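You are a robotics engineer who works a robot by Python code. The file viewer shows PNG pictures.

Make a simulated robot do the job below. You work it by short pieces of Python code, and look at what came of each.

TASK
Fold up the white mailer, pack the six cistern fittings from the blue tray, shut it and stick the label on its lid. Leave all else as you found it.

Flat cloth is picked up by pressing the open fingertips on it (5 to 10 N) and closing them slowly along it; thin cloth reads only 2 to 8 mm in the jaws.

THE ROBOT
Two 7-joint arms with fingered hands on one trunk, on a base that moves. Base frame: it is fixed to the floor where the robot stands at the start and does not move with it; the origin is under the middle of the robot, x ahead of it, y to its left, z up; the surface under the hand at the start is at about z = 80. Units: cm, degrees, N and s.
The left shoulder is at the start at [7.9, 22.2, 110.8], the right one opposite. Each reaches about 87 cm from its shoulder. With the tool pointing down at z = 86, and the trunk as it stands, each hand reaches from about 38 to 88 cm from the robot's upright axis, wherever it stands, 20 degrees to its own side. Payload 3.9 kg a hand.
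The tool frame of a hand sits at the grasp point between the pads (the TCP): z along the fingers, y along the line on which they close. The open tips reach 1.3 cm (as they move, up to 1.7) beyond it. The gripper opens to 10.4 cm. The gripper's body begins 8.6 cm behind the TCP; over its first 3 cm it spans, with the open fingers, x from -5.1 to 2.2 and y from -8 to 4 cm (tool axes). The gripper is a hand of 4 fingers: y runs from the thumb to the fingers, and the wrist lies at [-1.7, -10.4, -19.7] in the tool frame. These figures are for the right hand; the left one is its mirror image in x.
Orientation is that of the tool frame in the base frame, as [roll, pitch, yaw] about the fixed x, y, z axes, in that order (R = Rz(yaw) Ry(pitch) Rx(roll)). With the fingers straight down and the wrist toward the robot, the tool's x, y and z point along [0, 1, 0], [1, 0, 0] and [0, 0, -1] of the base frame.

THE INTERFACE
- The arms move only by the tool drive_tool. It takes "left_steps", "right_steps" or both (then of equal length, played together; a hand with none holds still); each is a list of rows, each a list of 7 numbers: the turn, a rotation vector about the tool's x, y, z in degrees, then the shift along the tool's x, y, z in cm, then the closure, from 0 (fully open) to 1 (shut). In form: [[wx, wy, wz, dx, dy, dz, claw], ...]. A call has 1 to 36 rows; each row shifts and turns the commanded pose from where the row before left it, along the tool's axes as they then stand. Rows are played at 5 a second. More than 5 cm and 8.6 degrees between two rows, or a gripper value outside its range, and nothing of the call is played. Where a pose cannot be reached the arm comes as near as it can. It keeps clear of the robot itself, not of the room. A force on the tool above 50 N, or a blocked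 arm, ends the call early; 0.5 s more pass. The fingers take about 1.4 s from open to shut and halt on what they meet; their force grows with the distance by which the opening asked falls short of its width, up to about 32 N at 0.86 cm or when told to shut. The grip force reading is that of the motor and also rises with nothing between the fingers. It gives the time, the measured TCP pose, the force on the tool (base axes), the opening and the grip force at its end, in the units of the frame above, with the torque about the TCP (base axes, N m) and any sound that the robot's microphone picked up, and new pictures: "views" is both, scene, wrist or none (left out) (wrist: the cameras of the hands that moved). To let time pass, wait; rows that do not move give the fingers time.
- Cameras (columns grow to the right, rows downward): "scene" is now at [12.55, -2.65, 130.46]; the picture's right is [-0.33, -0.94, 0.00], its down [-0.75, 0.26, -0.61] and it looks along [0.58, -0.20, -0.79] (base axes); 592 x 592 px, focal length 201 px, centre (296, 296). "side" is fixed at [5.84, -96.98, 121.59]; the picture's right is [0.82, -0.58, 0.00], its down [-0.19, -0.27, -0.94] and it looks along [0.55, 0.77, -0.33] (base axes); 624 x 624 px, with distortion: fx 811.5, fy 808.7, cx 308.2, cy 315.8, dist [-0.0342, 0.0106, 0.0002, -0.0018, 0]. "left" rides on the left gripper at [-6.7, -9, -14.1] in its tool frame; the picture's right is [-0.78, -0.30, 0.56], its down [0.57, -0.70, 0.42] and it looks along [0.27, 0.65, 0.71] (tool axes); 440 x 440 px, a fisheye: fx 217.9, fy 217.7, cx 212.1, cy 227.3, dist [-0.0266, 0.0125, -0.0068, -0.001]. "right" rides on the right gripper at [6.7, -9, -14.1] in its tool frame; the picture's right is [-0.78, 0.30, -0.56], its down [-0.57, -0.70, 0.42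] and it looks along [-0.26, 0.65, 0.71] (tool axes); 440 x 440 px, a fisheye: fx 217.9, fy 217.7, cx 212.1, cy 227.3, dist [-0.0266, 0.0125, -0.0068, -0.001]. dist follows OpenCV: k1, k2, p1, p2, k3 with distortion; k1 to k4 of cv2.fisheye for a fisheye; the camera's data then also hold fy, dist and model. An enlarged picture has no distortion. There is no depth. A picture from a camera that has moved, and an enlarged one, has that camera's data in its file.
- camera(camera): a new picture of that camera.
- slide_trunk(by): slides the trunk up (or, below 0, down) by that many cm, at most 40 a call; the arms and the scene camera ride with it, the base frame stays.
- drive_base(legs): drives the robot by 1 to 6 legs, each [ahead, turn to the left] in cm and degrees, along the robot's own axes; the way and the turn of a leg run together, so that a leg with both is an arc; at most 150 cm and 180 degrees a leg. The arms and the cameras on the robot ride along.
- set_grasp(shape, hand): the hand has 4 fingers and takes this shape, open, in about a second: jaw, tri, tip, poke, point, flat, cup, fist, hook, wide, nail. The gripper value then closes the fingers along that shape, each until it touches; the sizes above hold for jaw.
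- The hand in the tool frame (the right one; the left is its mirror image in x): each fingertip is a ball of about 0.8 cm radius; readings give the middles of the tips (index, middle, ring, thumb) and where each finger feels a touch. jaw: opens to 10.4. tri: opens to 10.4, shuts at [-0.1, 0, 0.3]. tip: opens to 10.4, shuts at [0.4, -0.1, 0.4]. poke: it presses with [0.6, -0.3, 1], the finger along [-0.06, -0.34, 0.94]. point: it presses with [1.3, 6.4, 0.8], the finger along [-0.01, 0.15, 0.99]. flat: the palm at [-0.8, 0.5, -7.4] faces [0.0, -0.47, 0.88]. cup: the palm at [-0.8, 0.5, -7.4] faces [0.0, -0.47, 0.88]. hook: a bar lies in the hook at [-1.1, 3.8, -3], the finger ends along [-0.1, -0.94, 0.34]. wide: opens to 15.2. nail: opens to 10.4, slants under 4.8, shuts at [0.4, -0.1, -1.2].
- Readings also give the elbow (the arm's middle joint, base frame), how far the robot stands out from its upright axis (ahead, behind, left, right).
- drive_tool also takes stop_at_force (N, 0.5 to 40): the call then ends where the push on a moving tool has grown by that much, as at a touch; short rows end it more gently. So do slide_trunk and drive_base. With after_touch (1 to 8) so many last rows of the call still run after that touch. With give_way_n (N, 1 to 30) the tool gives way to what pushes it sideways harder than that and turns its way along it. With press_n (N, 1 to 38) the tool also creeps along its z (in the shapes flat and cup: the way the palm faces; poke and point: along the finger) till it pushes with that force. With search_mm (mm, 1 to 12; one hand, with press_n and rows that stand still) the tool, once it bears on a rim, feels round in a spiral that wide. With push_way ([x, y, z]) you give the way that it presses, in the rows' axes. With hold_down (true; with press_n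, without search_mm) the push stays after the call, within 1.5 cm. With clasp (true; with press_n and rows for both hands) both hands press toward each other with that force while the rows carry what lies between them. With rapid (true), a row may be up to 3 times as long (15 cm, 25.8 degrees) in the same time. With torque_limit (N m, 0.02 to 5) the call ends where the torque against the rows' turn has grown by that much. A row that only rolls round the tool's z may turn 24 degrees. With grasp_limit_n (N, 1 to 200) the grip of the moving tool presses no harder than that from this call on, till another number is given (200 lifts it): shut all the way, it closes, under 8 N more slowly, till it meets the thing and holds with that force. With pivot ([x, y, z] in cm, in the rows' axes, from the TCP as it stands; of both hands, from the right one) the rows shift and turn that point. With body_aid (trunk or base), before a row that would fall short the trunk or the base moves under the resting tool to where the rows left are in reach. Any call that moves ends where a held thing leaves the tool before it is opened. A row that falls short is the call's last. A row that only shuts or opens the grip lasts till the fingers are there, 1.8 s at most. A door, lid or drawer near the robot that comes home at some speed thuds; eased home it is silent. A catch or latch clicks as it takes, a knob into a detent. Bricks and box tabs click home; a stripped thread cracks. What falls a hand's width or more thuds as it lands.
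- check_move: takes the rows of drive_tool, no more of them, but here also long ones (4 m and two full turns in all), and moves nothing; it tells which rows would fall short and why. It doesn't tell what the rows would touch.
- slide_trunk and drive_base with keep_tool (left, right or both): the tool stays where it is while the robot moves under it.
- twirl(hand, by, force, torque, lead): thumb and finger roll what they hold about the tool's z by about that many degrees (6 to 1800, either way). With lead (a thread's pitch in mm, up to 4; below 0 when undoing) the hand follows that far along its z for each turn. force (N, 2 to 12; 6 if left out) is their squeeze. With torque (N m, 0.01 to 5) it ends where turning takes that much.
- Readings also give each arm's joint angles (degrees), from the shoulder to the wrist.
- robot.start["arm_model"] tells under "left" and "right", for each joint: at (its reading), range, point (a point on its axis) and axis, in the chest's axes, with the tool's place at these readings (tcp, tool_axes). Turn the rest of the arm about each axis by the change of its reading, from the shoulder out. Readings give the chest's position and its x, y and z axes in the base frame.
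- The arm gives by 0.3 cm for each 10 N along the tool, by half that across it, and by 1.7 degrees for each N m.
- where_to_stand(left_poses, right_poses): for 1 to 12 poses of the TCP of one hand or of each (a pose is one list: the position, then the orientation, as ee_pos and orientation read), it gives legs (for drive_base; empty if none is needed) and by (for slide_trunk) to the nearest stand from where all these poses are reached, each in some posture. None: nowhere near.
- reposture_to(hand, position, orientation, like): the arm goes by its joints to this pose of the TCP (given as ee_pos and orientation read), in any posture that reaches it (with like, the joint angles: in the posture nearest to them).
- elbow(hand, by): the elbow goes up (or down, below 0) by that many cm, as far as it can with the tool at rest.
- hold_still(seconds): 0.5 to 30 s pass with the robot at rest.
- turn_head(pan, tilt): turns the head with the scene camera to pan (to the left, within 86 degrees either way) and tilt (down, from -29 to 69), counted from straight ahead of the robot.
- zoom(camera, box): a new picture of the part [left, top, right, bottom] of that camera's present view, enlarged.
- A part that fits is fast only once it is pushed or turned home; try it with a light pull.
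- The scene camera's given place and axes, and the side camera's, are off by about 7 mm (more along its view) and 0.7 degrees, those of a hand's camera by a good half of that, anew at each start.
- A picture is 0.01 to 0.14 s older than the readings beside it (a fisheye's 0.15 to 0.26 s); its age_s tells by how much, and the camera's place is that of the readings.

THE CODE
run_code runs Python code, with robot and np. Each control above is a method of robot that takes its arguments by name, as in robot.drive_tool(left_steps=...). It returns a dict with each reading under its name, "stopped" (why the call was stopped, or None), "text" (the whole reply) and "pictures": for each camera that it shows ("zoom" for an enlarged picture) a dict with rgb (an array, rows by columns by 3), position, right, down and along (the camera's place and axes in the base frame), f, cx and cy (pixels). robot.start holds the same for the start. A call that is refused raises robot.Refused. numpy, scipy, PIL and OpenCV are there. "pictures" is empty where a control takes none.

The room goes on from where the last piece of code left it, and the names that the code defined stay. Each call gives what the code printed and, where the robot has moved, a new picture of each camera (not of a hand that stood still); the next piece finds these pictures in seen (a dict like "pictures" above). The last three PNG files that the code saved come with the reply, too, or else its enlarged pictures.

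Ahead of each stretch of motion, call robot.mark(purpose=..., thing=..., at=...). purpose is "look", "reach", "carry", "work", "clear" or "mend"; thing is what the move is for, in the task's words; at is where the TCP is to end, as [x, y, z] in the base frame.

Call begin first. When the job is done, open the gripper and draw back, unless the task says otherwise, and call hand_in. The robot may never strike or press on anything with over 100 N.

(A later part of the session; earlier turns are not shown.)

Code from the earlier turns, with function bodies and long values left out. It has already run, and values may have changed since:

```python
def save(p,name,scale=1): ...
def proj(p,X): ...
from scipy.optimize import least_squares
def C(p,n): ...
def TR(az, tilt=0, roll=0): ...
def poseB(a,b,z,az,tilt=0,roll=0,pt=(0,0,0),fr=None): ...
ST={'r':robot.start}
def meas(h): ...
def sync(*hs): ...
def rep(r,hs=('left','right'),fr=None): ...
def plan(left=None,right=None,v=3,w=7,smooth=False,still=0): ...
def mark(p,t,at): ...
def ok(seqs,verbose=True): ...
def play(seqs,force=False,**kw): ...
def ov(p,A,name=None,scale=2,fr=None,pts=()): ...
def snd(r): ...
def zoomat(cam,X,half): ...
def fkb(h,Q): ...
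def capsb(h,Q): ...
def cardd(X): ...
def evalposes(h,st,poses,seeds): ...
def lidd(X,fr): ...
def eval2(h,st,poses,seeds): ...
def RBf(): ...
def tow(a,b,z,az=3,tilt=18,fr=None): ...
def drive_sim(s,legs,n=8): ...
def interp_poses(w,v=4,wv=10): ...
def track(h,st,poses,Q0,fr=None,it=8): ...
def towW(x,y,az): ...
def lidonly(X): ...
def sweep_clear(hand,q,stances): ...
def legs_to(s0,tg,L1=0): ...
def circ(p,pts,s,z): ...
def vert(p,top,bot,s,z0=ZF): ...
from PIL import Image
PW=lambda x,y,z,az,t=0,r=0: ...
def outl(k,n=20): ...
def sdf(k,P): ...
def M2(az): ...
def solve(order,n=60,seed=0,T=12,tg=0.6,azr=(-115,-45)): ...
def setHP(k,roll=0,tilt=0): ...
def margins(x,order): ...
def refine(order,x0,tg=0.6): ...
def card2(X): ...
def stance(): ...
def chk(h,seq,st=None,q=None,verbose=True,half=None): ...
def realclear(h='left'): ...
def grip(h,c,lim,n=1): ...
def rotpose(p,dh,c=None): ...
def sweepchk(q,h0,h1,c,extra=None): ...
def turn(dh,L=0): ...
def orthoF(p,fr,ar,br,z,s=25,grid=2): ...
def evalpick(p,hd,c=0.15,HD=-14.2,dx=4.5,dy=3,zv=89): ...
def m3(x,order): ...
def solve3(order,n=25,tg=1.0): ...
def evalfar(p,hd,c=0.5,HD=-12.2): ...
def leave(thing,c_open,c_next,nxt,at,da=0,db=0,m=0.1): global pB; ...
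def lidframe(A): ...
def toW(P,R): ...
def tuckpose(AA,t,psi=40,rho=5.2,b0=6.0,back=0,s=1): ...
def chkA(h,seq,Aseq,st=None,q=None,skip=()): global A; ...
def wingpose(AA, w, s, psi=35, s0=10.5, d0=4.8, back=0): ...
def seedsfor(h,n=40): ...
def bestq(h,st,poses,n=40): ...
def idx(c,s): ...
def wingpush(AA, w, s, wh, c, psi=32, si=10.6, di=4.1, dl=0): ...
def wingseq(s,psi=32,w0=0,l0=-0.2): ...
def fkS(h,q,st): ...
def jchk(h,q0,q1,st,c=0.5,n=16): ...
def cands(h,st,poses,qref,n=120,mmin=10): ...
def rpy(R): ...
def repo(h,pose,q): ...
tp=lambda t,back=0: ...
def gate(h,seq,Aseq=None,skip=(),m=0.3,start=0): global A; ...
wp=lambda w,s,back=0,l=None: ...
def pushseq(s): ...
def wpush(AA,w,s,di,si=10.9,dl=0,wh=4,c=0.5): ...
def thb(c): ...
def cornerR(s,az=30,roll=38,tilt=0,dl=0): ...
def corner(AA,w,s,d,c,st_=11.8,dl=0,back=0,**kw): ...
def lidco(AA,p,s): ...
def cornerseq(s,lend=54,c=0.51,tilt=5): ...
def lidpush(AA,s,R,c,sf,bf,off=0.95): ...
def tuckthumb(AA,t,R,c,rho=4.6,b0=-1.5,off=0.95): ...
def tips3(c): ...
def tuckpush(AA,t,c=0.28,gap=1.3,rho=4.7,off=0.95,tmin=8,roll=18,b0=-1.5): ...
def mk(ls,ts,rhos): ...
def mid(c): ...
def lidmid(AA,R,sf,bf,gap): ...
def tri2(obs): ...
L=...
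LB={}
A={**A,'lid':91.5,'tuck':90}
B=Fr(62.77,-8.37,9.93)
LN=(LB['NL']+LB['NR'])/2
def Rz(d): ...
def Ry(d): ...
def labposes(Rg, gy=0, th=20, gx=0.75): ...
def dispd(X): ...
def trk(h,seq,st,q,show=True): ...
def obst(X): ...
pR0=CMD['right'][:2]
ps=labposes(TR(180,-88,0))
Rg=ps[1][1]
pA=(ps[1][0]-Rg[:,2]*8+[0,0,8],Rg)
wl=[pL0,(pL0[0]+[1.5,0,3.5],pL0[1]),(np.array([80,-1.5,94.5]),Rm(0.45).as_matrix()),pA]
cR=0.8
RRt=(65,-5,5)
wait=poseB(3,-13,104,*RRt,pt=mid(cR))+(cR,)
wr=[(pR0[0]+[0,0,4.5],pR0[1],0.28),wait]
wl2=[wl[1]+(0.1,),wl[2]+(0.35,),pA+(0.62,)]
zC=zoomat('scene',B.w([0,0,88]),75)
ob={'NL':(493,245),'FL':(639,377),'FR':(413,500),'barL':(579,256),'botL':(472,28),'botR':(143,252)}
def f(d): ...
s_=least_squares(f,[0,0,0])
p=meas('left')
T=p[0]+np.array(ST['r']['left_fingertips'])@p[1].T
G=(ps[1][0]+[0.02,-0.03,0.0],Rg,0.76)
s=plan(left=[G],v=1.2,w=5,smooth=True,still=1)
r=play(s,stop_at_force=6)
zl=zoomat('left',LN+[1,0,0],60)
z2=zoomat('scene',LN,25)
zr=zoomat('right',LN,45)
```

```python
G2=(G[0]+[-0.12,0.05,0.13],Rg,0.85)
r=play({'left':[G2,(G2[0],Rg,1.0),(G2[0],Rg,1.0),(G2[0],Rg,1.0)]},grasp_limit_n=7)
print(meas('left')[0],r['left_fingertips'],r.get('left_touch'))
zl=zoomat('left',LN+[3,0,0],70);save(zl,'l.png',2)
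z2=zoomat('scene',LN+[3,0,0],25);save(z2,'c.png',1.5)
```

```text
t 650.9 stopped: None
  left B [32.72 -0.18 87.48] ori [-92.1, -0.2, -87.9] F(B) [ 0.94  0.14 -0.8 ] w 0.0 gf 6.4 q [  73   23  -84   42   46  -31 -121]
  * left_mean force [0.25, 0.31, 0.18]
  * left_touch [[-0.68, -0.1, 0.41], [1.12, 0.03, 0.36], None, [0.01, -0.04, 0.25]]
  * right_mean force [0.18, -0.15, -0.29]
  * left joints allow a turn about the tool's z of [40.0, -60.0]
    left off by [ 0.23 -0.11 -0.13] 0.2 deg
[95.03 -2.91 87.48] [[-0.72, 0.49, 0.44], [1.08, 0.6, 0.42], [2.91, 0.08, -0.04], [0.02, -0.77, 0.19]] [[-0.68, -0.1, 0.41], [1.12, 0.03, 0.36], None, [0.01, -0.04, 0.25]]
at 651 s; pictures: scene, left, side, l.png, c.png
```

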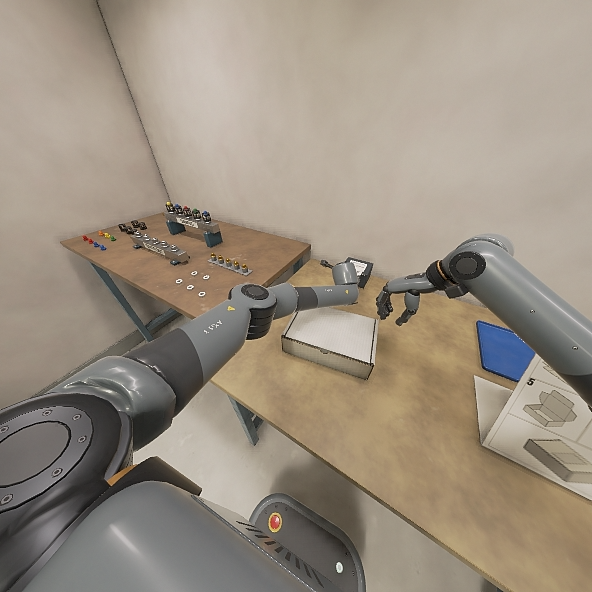

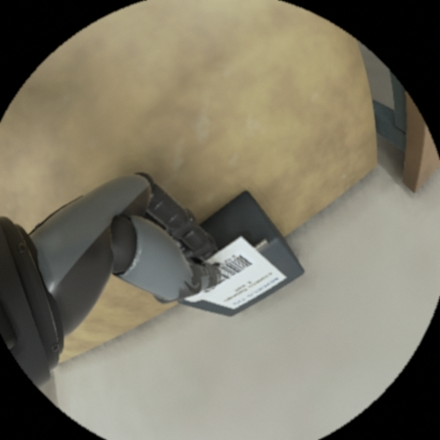

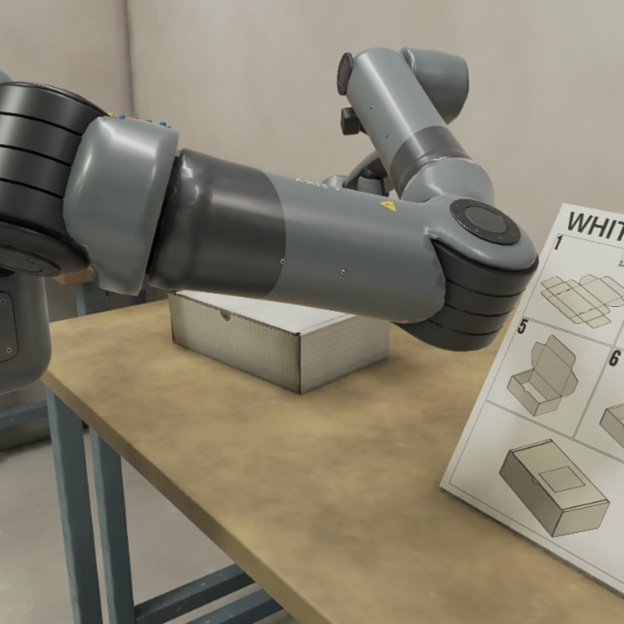

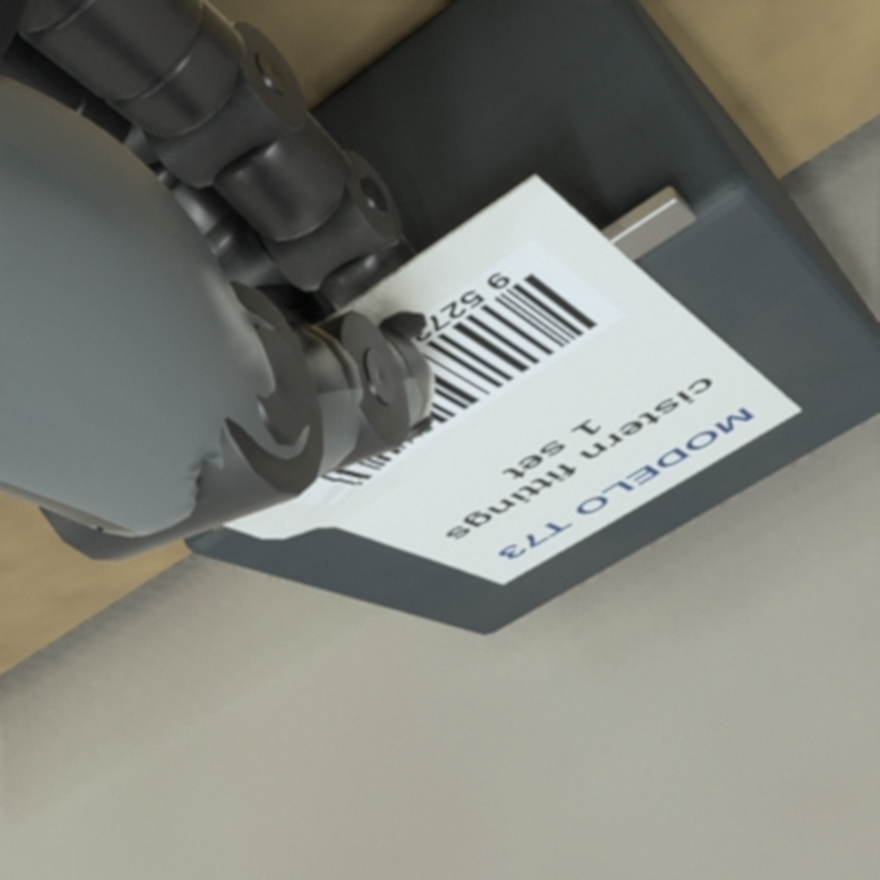

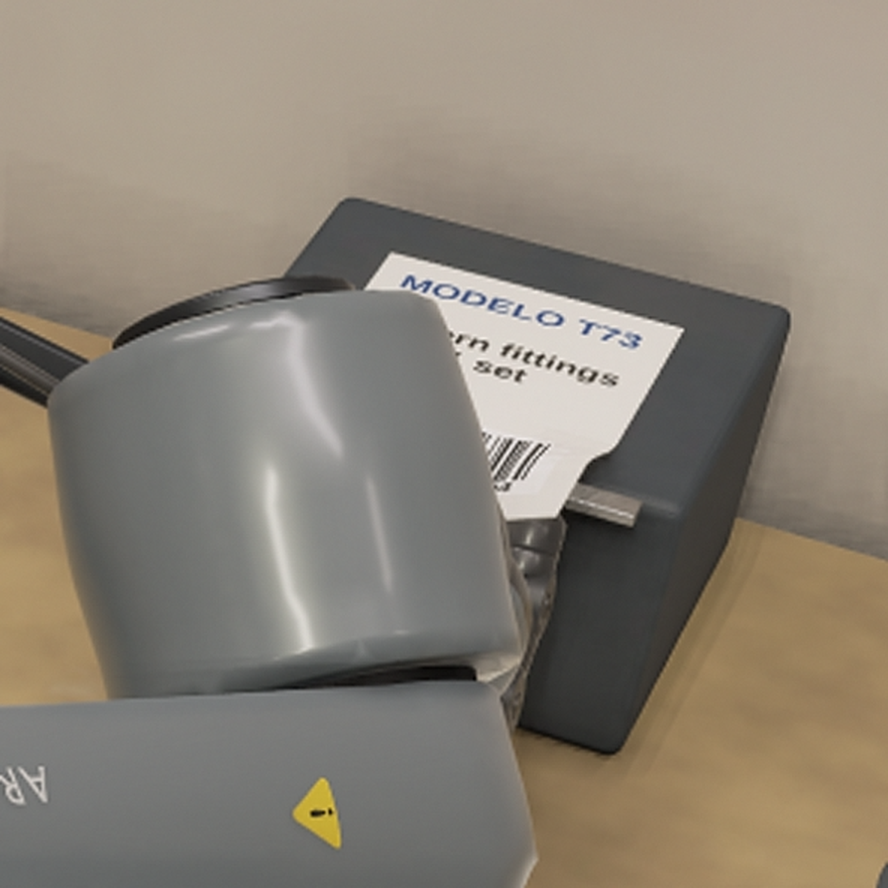

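```python
P1=(G2[0]+[-0.1,0,1.2],Rg,1.0);P2=(G2[0]+[0.1,0,2.6],Rg,1.0)
s=plan(left=[P1,P2],v=0.5,w=5,still=2)
mark('carry','label',B.w([-4.4,0,91]))
r=play(s,stop_at_force=5)
print(meas('left')[0],r['left_fingertips'],r.get('left_touch'))
zl=zoomat('left',LN+[3,0,1],75);save(zl,'l.png',2)
z2=zoomat('scene',LN+[3,0,0],25);save(z2,'c.png',1.5)
```

```text
t 652.7 stopped: None
  left B [32.76 -0.15 90.08] ori [-92.1, -0.2, -88.0] F(B) [ 0.03 -0.41  0.  ] w 0.0 gf 7.2 q [  75   26  -83   47   47  -34 -122]
  * left_mean force [-0.44, 0.03, 0.25]
  * left_touch [[-0.65, -0.09, 0.38], [1.13, 0.01, 0.45], None, [0.0, -0.14, 0.24]]
  * right_mean force [-0.45, -0.13, 0.33]
  * left joints allow a turn about the tool's z of [50.0, -70.0]
    left off by [ 0.18 -0.06 -0.13] 0.3 deg
[95.07 -2.87 90.08] [[-0.72, 0.49, 0.44], [1.08, 0.6, 0.42], [2.91, 0.08, -0.04], [-0.01, -0.84, 0.16]] [[-0.65, -0.09, 0.38], [1.13, 0.01, 0.45], None, [0.0, -0.14, 0.24]]
at 653 s; pictures: scene, left, side, l.png, c.png
```

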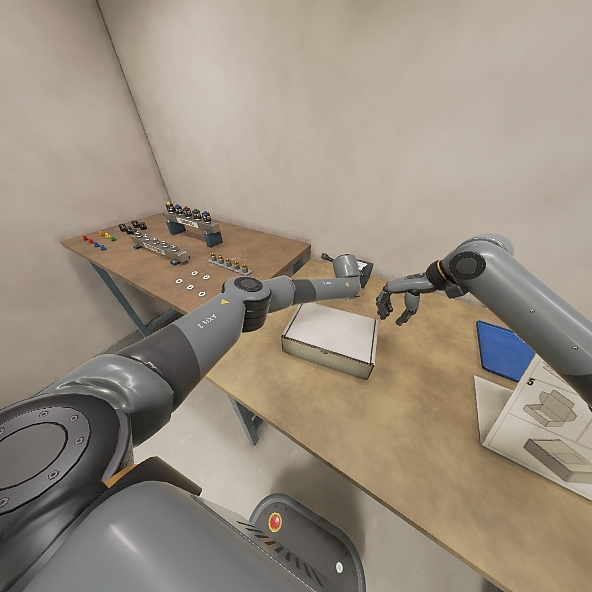

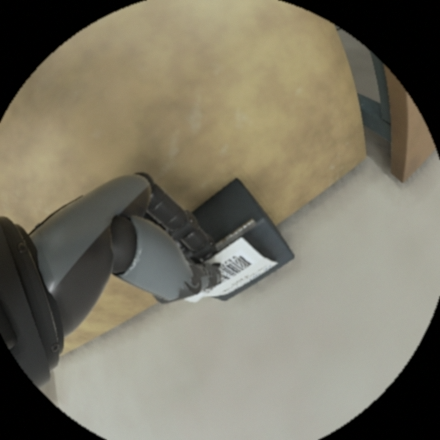

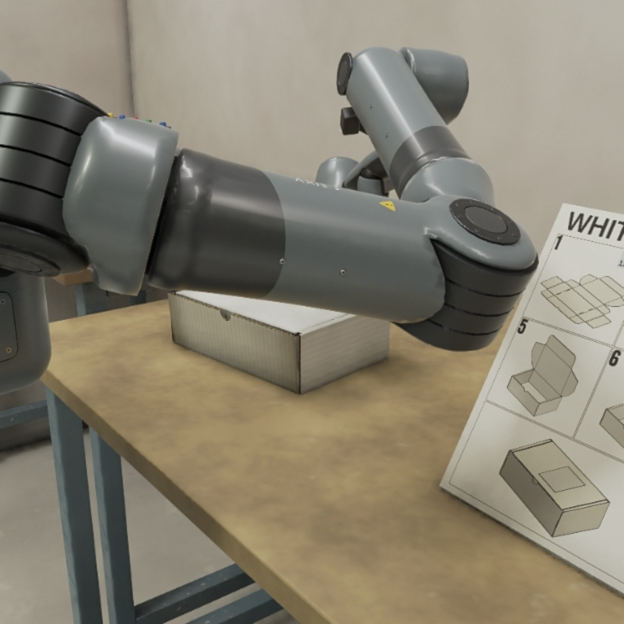

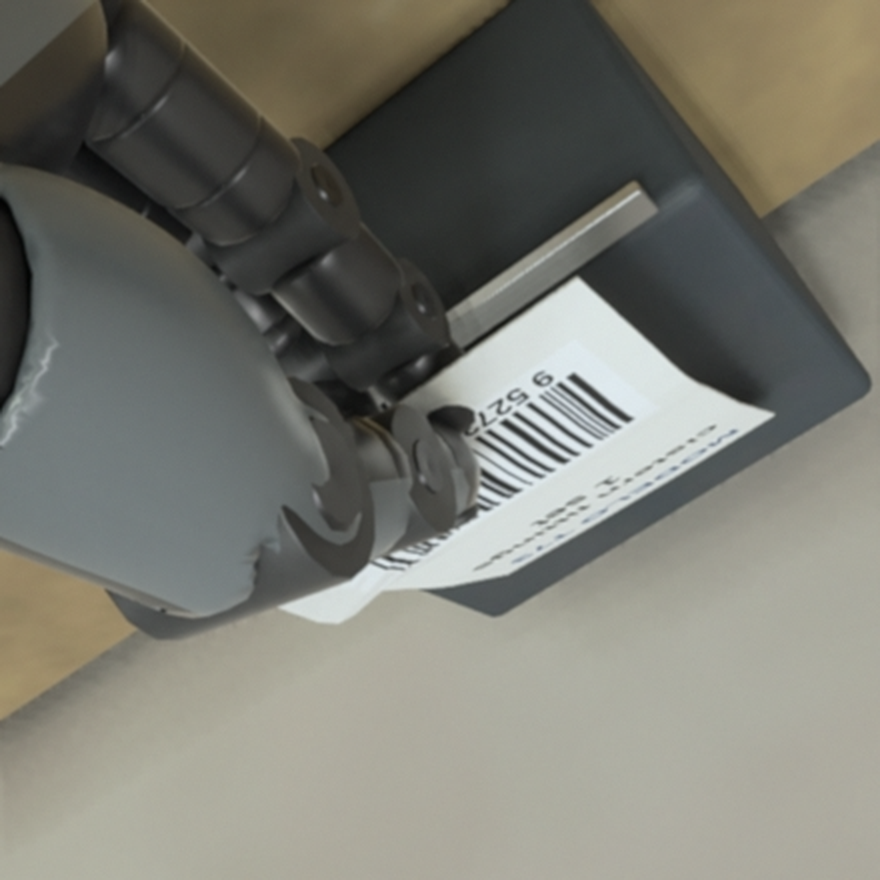

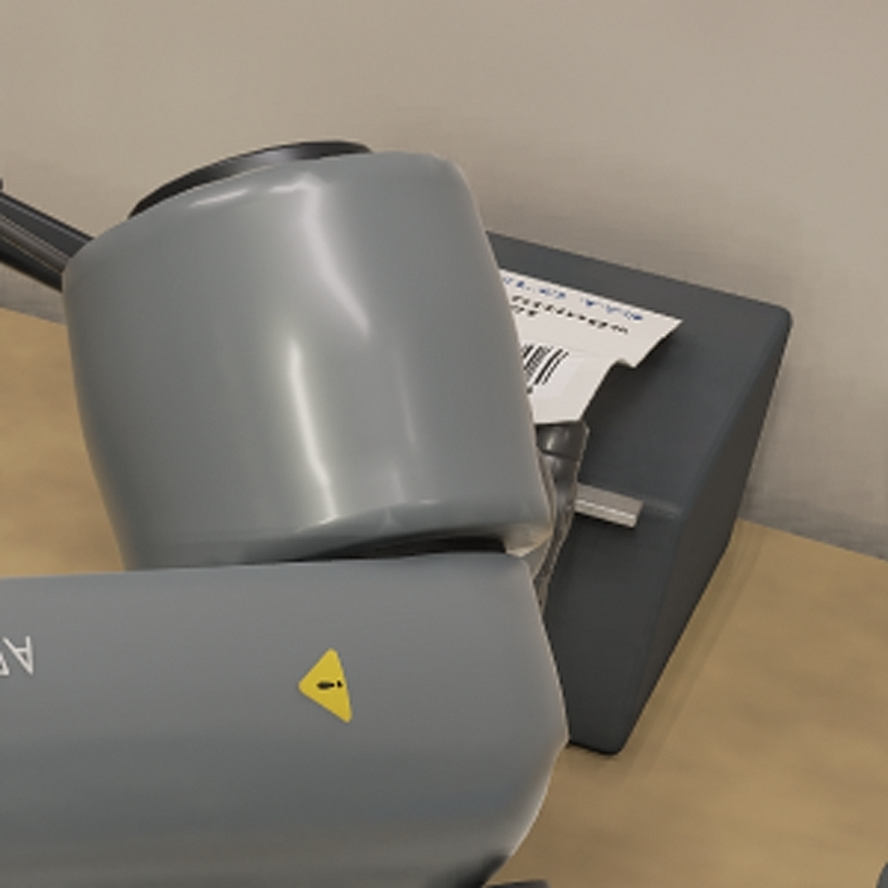

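```python
r=robot.slide_trunk(by=8,stop_at_force=4);rep(r);snd(r);sync()
print(stance(),meas('left')[0],r['left_fingertips'],r.get('left_touch'))
zl=zoomat('left',meas('left')[0]+[3,0,-2],85);save(zl,'l.png',2)
z2=zoomat('scene',meas('left')[0]+[3,0,-3],35);save(z2,'c.png',1.5)
zr=zoomat('right',meas('left')[0]+[3,0,-3],70);save(zr,'r.png',2)
```

```text
t 658.3 stopped: None
  left B [32.86 -0.1  97.99] ori [-92.1, -0.2, -88.0] F(B) [0.53 0.11 0.  ] w 0.0 gf 6.6 q [  76   26  -84   47   48  -33 -122]
  right B [  1.29 -14.22 104.61] ori [-175.2, -4.9, 164.5] F(B) [ 0.17 -0.74 -0.7 ] w 2.0 gf 0.1 q [ 60  44 -40 101  85 -80  -5]
  * left_touch [[-0.65, -0.08, 0.39], [1.17, 0.01, 0.43], None, [-0.07, -0.11, 0.33]]
(9.09, -26.11, 7.6, 120.1) [95.15 -2.8  97.99] [[-0.72, 0.49, 0.44], [1.08, 0.6, 0.42], [2.91, 0.08, -0.04], [-0.01, -0.84, 0.16]] [[-0.65, -0.08, 0.39], [1.17, 0.01, 0.43], None, [-0.07, -0.11, 0.33]]
at 658 s; pictures: scene, right, left, side, l.png, c.png, r.png
```

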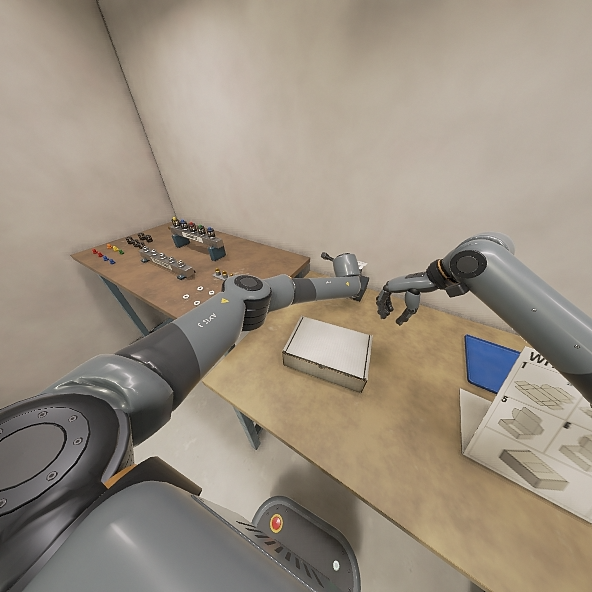

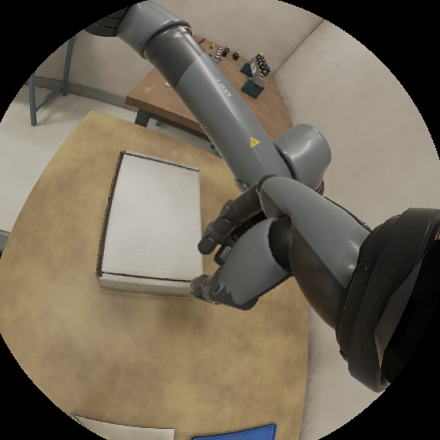

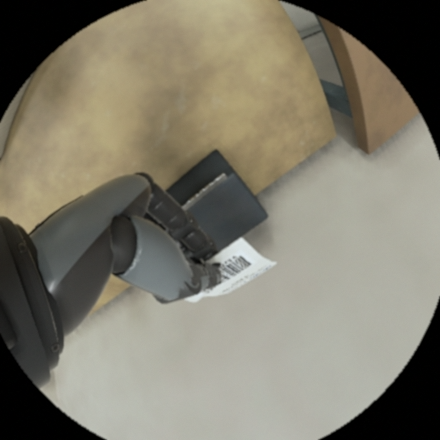

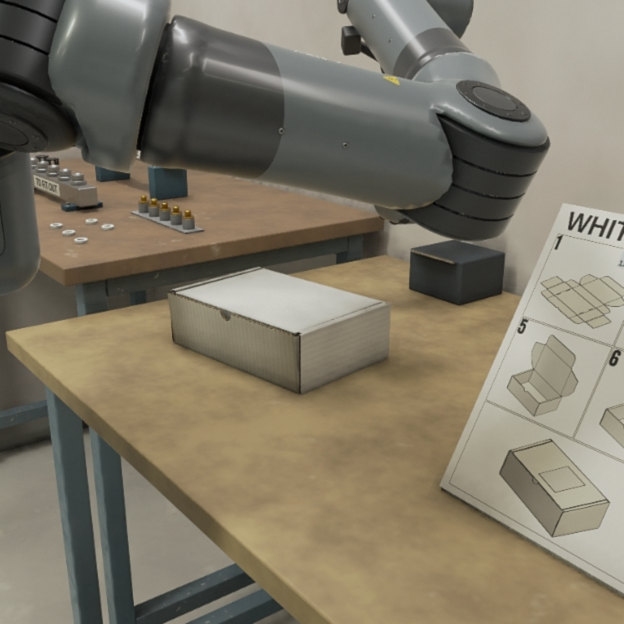

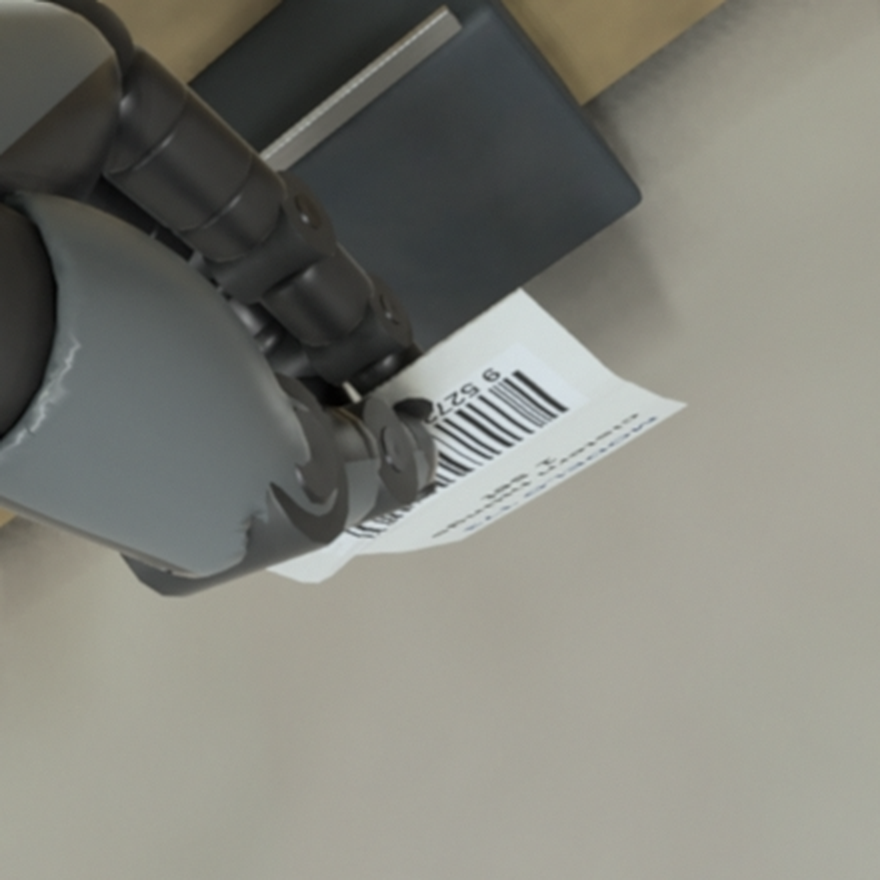

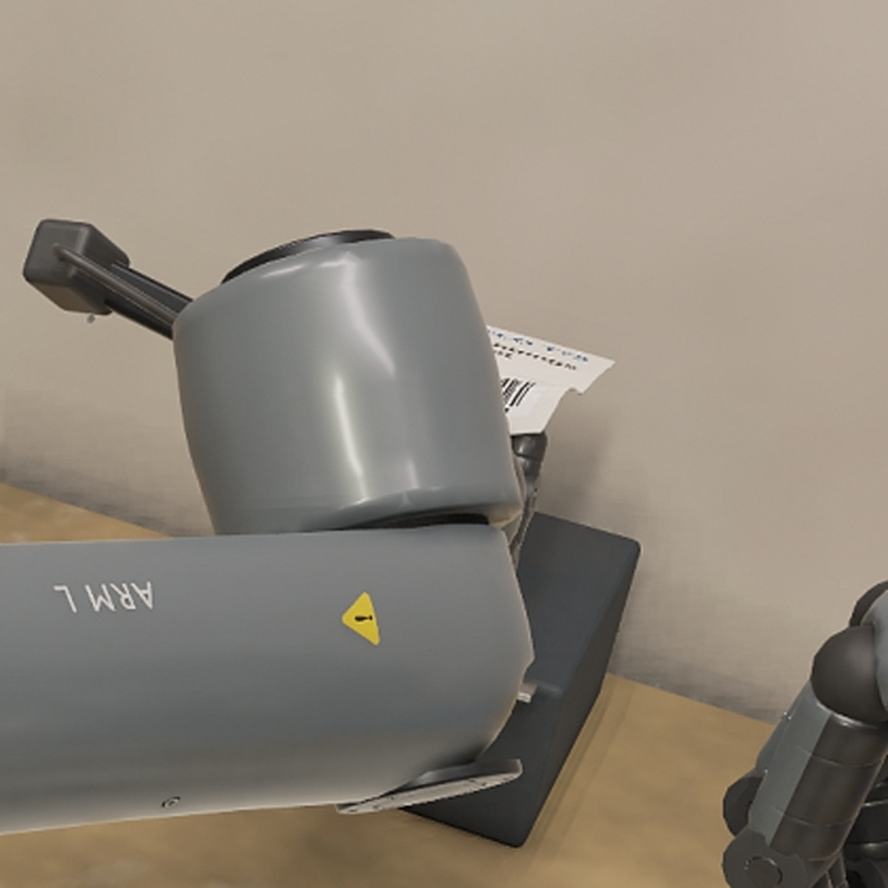

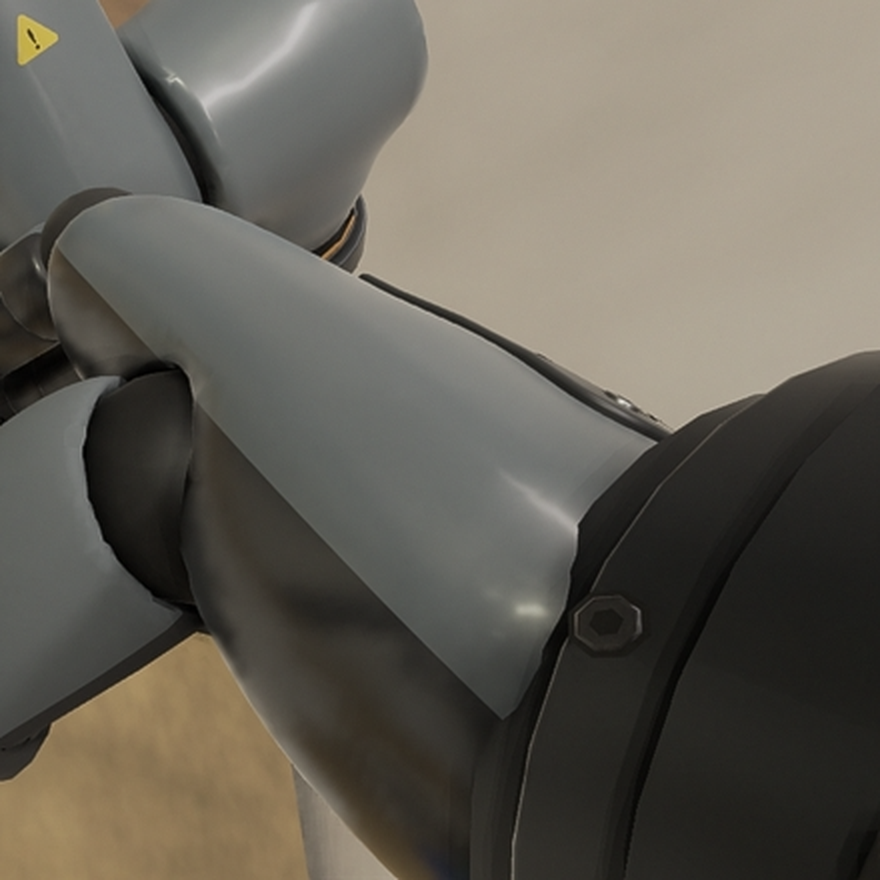

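```python
p=meas('left')
FRp,e=tri2([(zl,(464,541),2),(z2,(615,361),1.5)]);print(FRp,e,(FRp-p[0])@p[1])
def ray(pc,uv,s):
    def f(X): return np.append((proj(pc,X)[0]-((np.array(uv)+.5)/s-.5)),0)
    return f
# FL: on its ray, in the plane of the label's left edge
def onplane(pc,uv,s,xt):
    f=lambda v:proj(pc,p[0]+p[1]@np.array([xt,v[0],v[1]]))[0]-((np.array(uv)+.5)/s-.5)
    return least_squares(f,[2,9]).x.round(2)
print('FL',onplane(zl,(686,404),2,-3.8),'FR',onplane(zl,(464,541),2,3.8),'NL',onplane(zl,(521,289),2,-3.8),'kink',onplane(zl,(620,379),2,-3.8))
def Rplace(th): return Rz(B.yaw)@Ry(th)@TR(180,-90,0)
H=(B.w([-3.6,0,95.5]),Rplace(12),1.0)
s=plan(left=[(np.array([80,-5,99.]),Rz(6)@Ry(5)@TR(180,-90,0),1.0),H],v=2.2,w=5,smooth=True,still=1)
print(len(s['left']));gate('left',s['left'],m=1.0);ok(s)
def selfclear(qL_,qR_):
    XL_,rl=capsb('left',np.array(qL_,float)[None]);XR_,rr=capsb('right',np.array(qR_,float)[None])
    return (np.linalg.norm(XL_[0][:,None]-XR_[0][None],axis=2)-rl[:,None]-rr[None]).min().round(1)
q,o=trk('left',s['left'],stance(),np.array(ST['r']['left_joint angles']))
print([selfclear(x,ST['r']['right_joint angles']) for x in o])
```

```text
[105.12  -5.97  96.04] 0.06 [3.51 1.6  9.92]
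FL [ 2.05 10.82] FR [ 1.94 10.56] NL [ 0.38 -0.61] kink [0.05 3.6 ]
18
left gate err 0.0 q [ 59.  59. -86. 136.  20. -83. -78.] {}
check: every row is in reach
left 
   err 0.0 mg 8 q [ 59.  59. -86. 136.  20. -83. -78.] elbow [ 32.  19. 115.] {}
[np.float64(5.9), np.float64(5.7), np.float64(4.5), np.float64(4.2), np.float64(4.3), np.float64(4.3), np.float64(5.0), np.float64(5.4), np.float64(6.1), np.float64(7.4), np.float64(8.7), np.float64(9.6), np.float64(10.3), np.float64(11.7), np.float64(13.3), np.float64(14.6), np.float64(16.0), np.float64(16.0)]
at 658 s; pictures: scene, side
```

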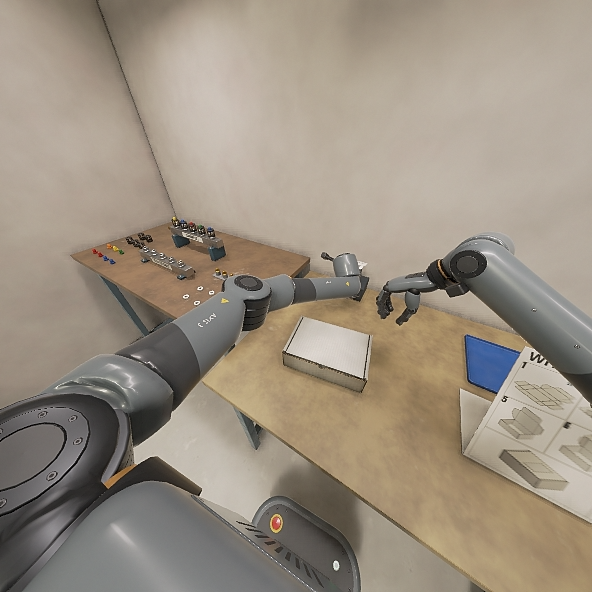

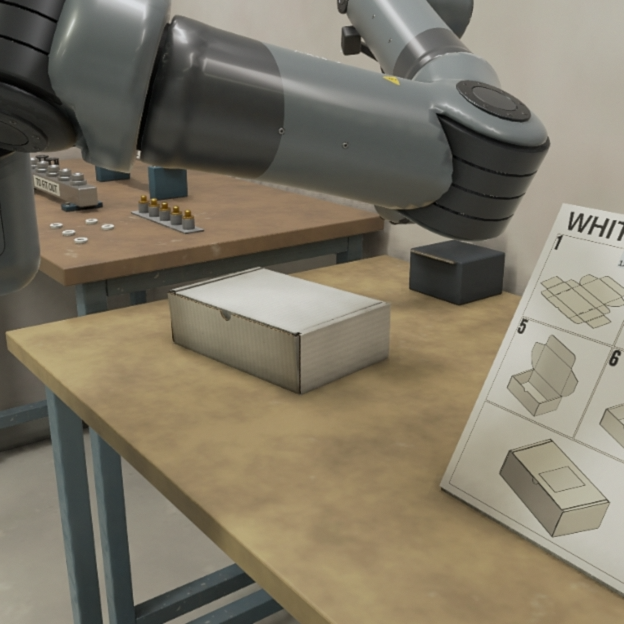

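```python
zS0=zoomat('side',B.w([0,0,85]),125);zC0=zoomat('scene',B.w([0,0,85]),60)
im=Image.new('RGB',(1824,936));im.paste(ov(zS0,A,scale=1.5),(0,0));im.paste(ov(zC0,A,scale=1.5),(936,0));im.save('fit.png')
mark('carry','label',B.w([-4.4,0,91.5]))
r=play(s);print(meas('left')[0],r['left_fingertips'],r.get('left_touch'))
zS=zoomat('side',B.w([0,0,91]),90);save(zS,'s.png',1.5)
zl=zoomat('left',B.w([2,0,91]),110);zr=zoomat('right',B.w([0,0,91]),80)
im=Image.new('RGB',(1760,880));im.paste(Image.fromarray(zl['rgb']).resize((880,880),Image.LANCZOS),(0,0));im.paste(Image.fromarray(zr['rgb']).resize((880,880),Image.LANCZOS),(880,0));im.save('lr.png')
```

```text
t 662.3 stopped: None
  left B [-3.69  0.04 95.58] ori [-101.7, 0.1, -80.3] F(B) [0.35 0.85 0.2 ] w 0.0 gf 7.1 q [ 58  59 -85 136  19 -84 -79]
  * left_touch [[-0.78, -0.08, 0.42], [1.23, 0.04, 0.29], None, [0.02, -0.08, 0.31]]
  * left joints allow a turn about the tool's z of [120.0, -140.0]
    left off by [-0.09  0.04  0.08] 0.4 deg
[59.13 -8.97 95.58] [[-0.72, 0.49, 0.44], [1.08, 0.6, 0.42], [2.91, 0.08, -0.04], [-0.01, -0.84, 0.16]] [[-0.78, -0.08, 0.42], [1.23, 0.04, 0.29], None, [0.02, -0.08, 0.31]]
at 662 s; pictures: scene, left, side, fit.png, s.png, lr.png
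```

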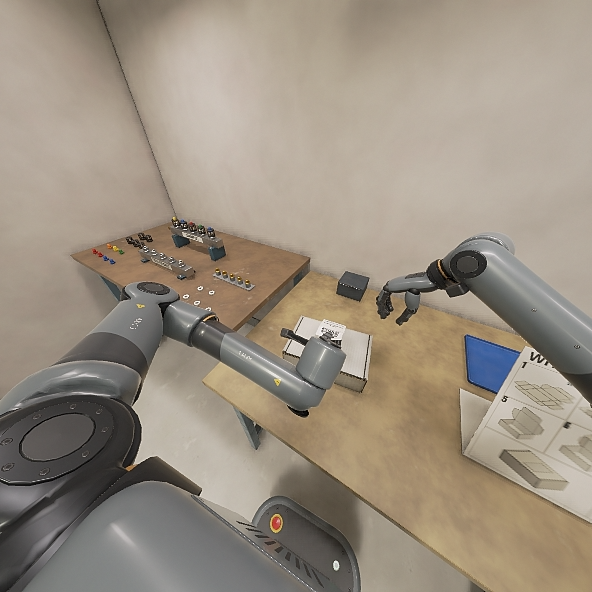

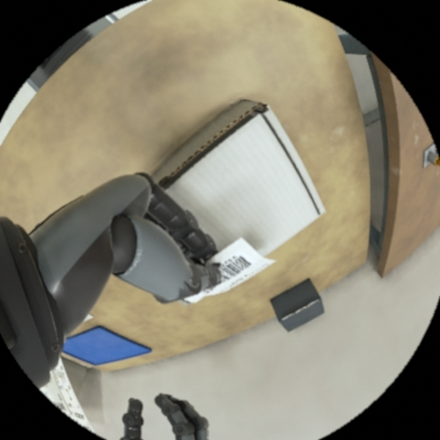

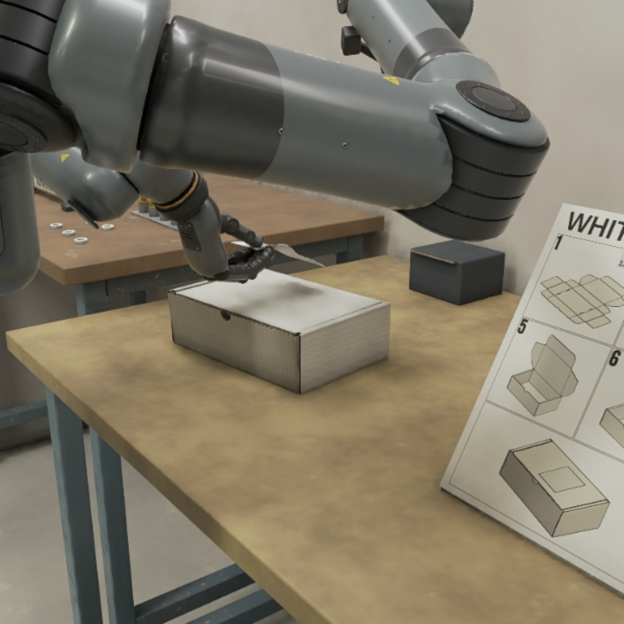

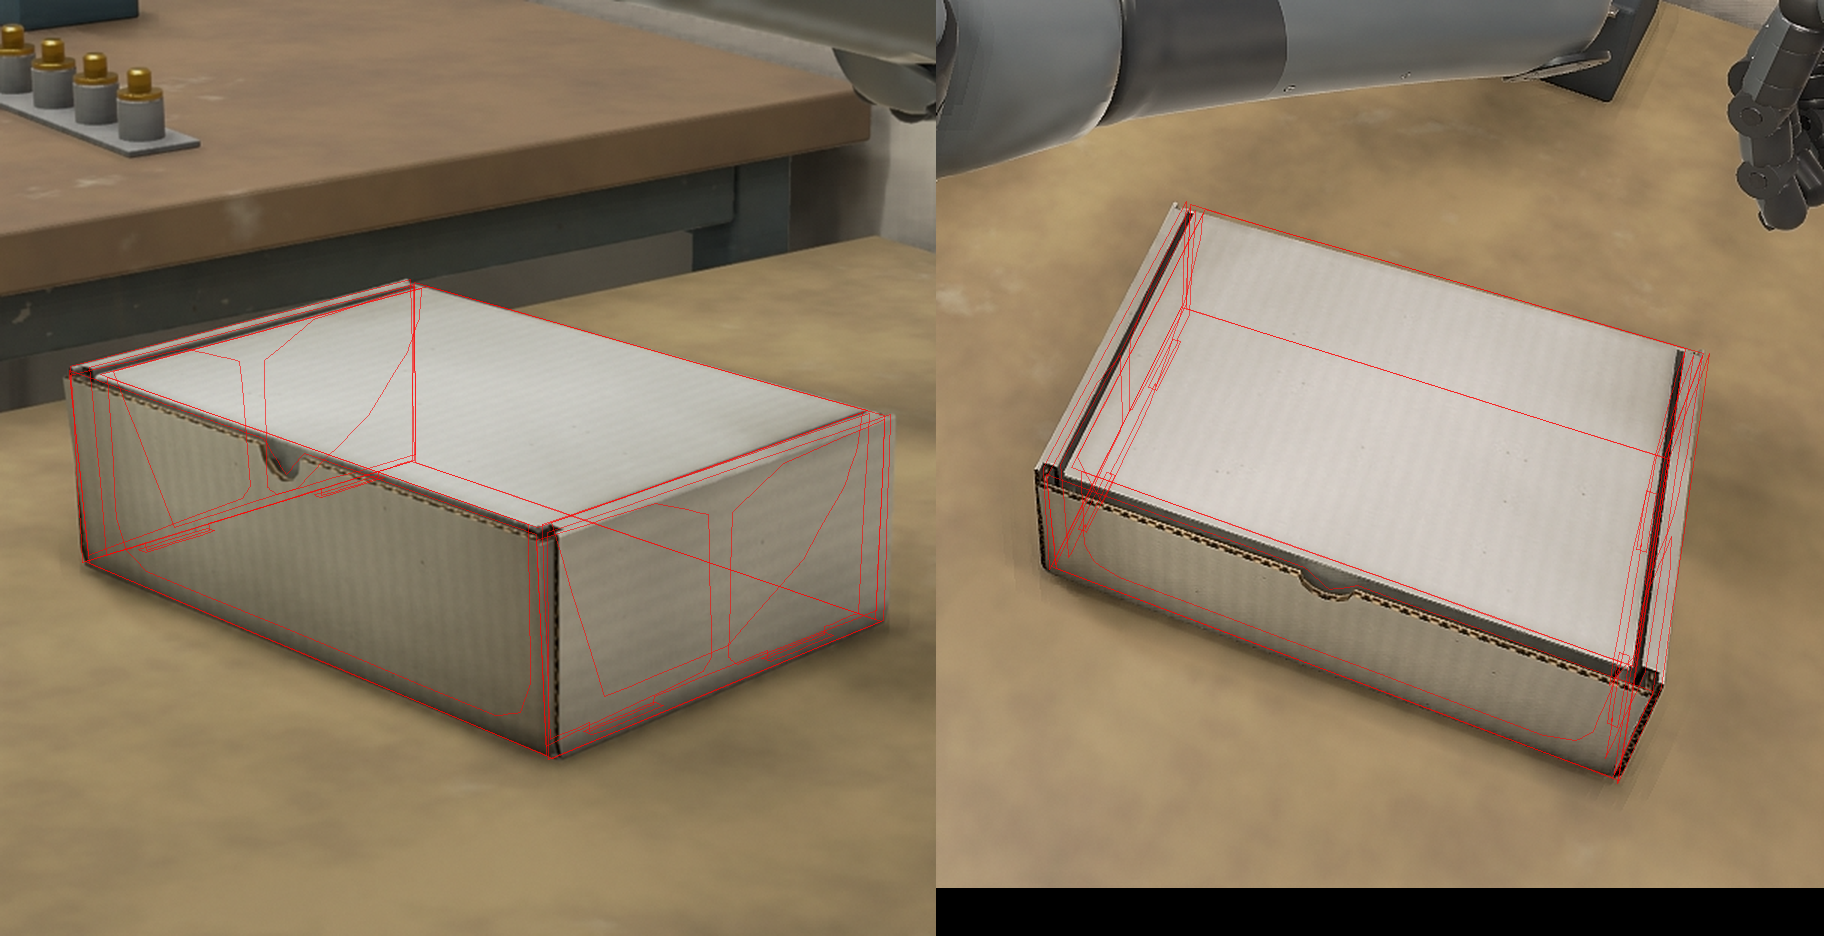

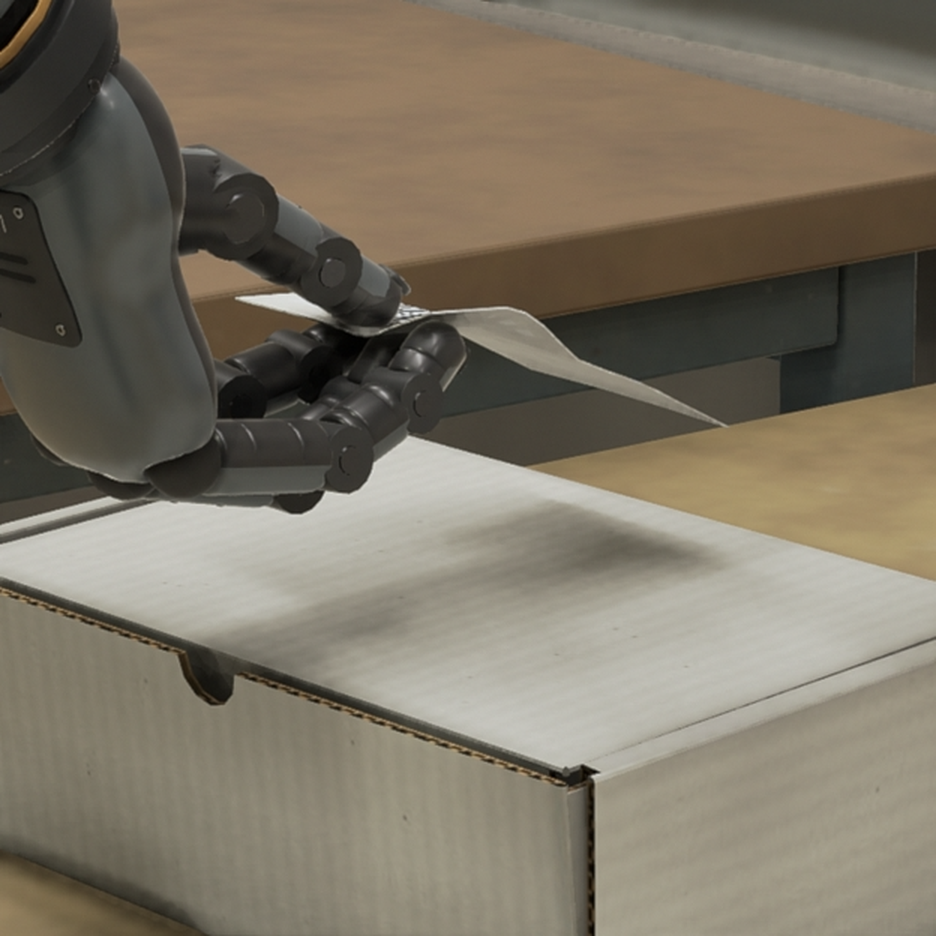

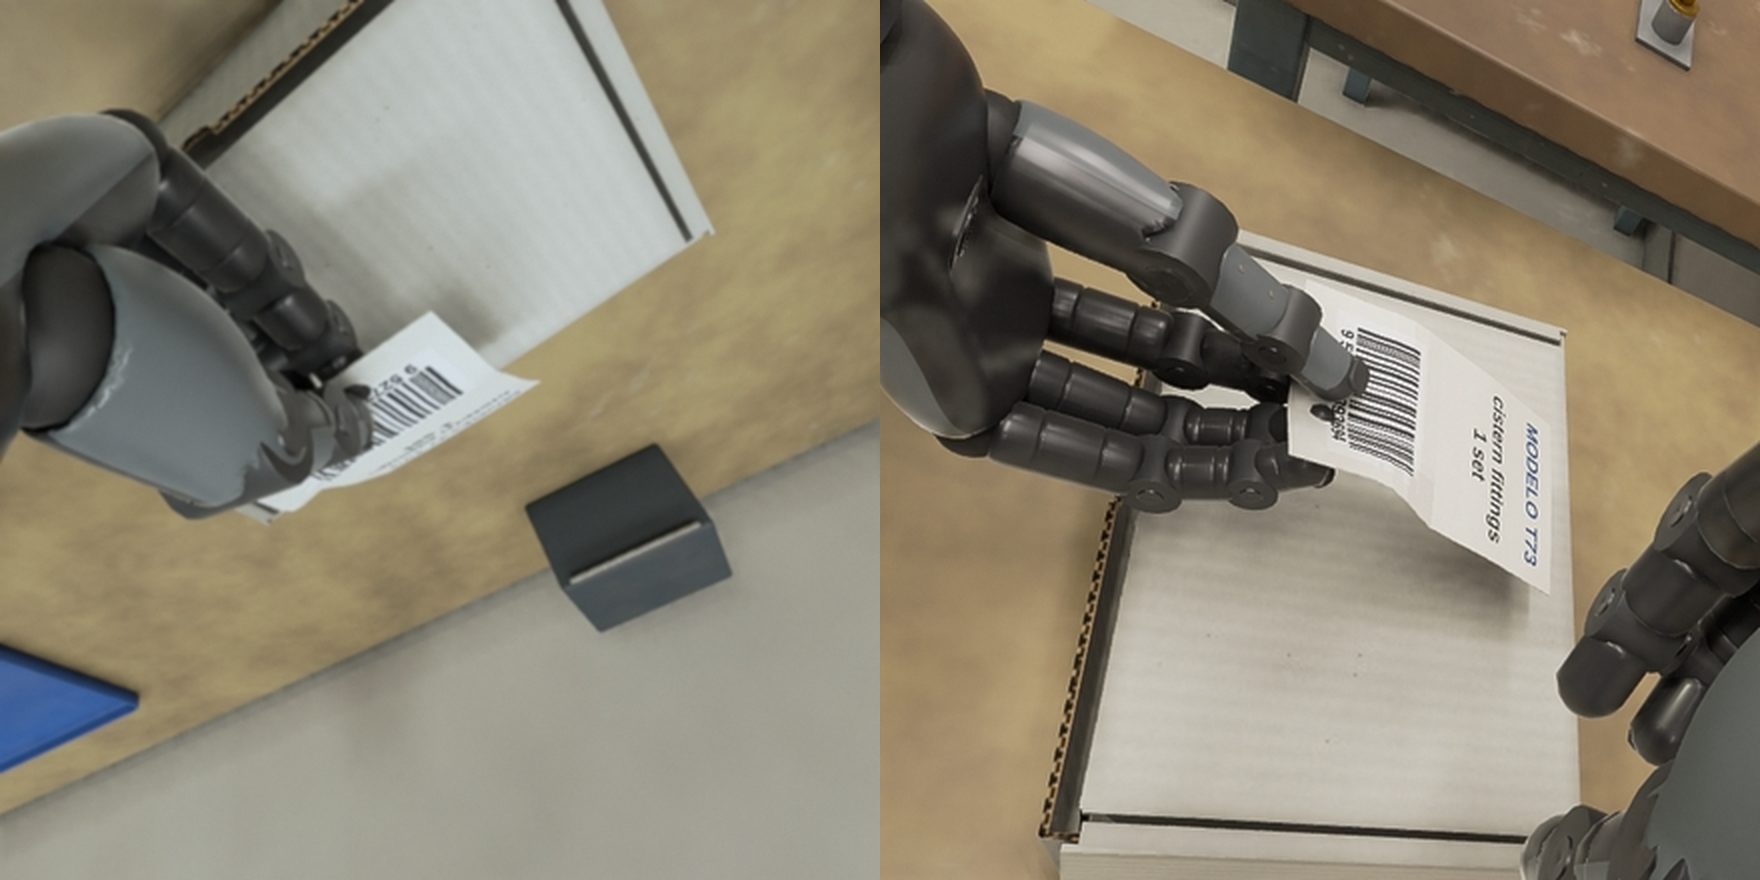

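```python
p=meas('left')
for k,o in{'FR':[(zS,(727,427),1.5),(zr,(670,594),2)],'FL':[(zl,(539,381),2),(zr,(669,398),2)],'NL':[(zl,(430,312),2),(zS,(235,298),1.5),(zr,(427,282),2)],
           'ringPIP':[(zS,(347,460),1.5),(zr,(266,494),2)],'ringDIP':[(zS,(422,402),1.5),(zr,(372,494),2)],'lidKL':[(zl,(712,231),2),(zr,(685,331),2)],'boxFR':[(zS,(590,777),1.5),(zr,(180,843),2)]}.items():
    X,e=tri2(o) if False else (None,None)
    def f(X): return np.concatenate([(proj(pc,X)[0]-((np.array(uv)+.5)/s-.5))*np.linalg.norm(X-pc['position'])/pc['f'] for pc,uv,s in o])
    s_=least_squares(f,B.w([0,0,91]));print(k,B.l(s_.x).round(2),np.abs(s_.fun).max().round(2),'tool',((s_.x-p[0])@p[1]).round(2))
for nm,uv,b in(('ringPIP under',(345,493),-3.2),('midPIP under',(298,514),-1.1),('MCP under',(180,500),-3.2)):
    f=lambda v:proj(zS,B.w([v[0],b,v[1]]))[0]-((np.array(uv)+.5)/1.5-.5)
    v=least_squares(f,[-8,92]).x;print(nm,v.round(2),((B.w([v[0],b,v[1]])-p[0])@p[1]).round(2))
```

```text
FR [ 5.77 -3.82 91.86] 0.04 tool [ 3.82  1.72 10.03]
FL [ 5.26  4.23 92.38] 0.36 tool [-4.23  1.33  9.4 ]
NL [-4.42  3.87 95.69] 0.11 tool [-3.83  0.05 -0.75]
ringPIP [-7.74 -4.09 93.76] 0.03 tool [ 4.15  2.59 -3.58]
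ringDIP [-5.01 -3.85 94.61] 0.07 tool [ 3.89  1.21 -1.08]
lidKL [ 8.63 13.18 87.7 ] 0.0 tool [-13.18   5.25  13.62]
boxFR [ -8.23 -12.9   88.08] 0.03 tool [12.97  8.24 -2.88]
ringPIP under [-7.09 92.62] [ 3.26  3.58 -2.72]
midPIP under [-6.82 91.59] [ 1.16  4.54 -2.26]
MCP under [-12.2   93.53] [ 3.27  3.73 -7.91]
at 662 s; pictures: none, as the robot has not moved
```

```python
Lw=[(B.w([-2.6,0,94.3]),Rplace(23),1.0),(B.w([-2.75,0,93.4]),Rplace(24),1.0),(B.w([-3.25,0,91.95]),Rplace(24),1.0)]
cR=0.7;RRt=(75,-10,-3)
def rtip(a,b,z,o=None,c=None): 
    c=cR if c is None else c
    return poseB(a,b,z,*(o or RRt),pt=idx(c,-1))+(c,)
Rw=[rtip(3.8,-6,98.5),rtip(4.3,-1.5,94.5),rtip(4.3,0,92)]
s=plan(left=Lw,right=Rw,v=1.4,w=3,smooth=True,still=1);print(len(s['left']))
qL_,oL=trk('left',s['left'],stance(),np.array(ST['r']['left_joint angles']))
qR_,oR=trk('right',s['right']+[rtip(4.3,0,89.1)],stance(),np.array(ST['r']['right_joint angles']))
print([float(selfclear(a,b)) for a,b in zip(oL+oL[-1:],oR)]);ok(s)
pe=rtip(4.3,0,89.1);print(B.l(pe[0]+np.vstack([tips3(cR),thb(cR)])@pe[1].T).round(2))
```

```text
14
   err 0.0 mg 8 q [ 58.  58. -82. 132.  35. -80. -84.] elbow [ 33.  19. 114.] {'F': (1.0, 'hand', 13, 12), 'lid': (0.8, 'hand', 12, 12)}
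   err 0.0 mg 35 q [ 64.  21. -59.  78.  70. -68. -17.] elbow [ 48. -46. 110.] {'K': (0.6, 'hand', 9, 14), 'lid': (0.1, 'hand', 30, 14)}
[15.0, 14.4, 13.2, 12.0, 10.6, 9.6, 8.2, 7.9, 7.3, 5.8, 6.2, 5.5, 6.0, 6.0, 4.4]
check: every row is in reach
left 
[[ 4.3  -0.   89.1 ]
 [ 6.22 -0.45 89.17]
 [ 8.2  -0.89 89.67]
 [ 3.94 -4.68 90.07]]
at 662 s; pictures: scene, side
```

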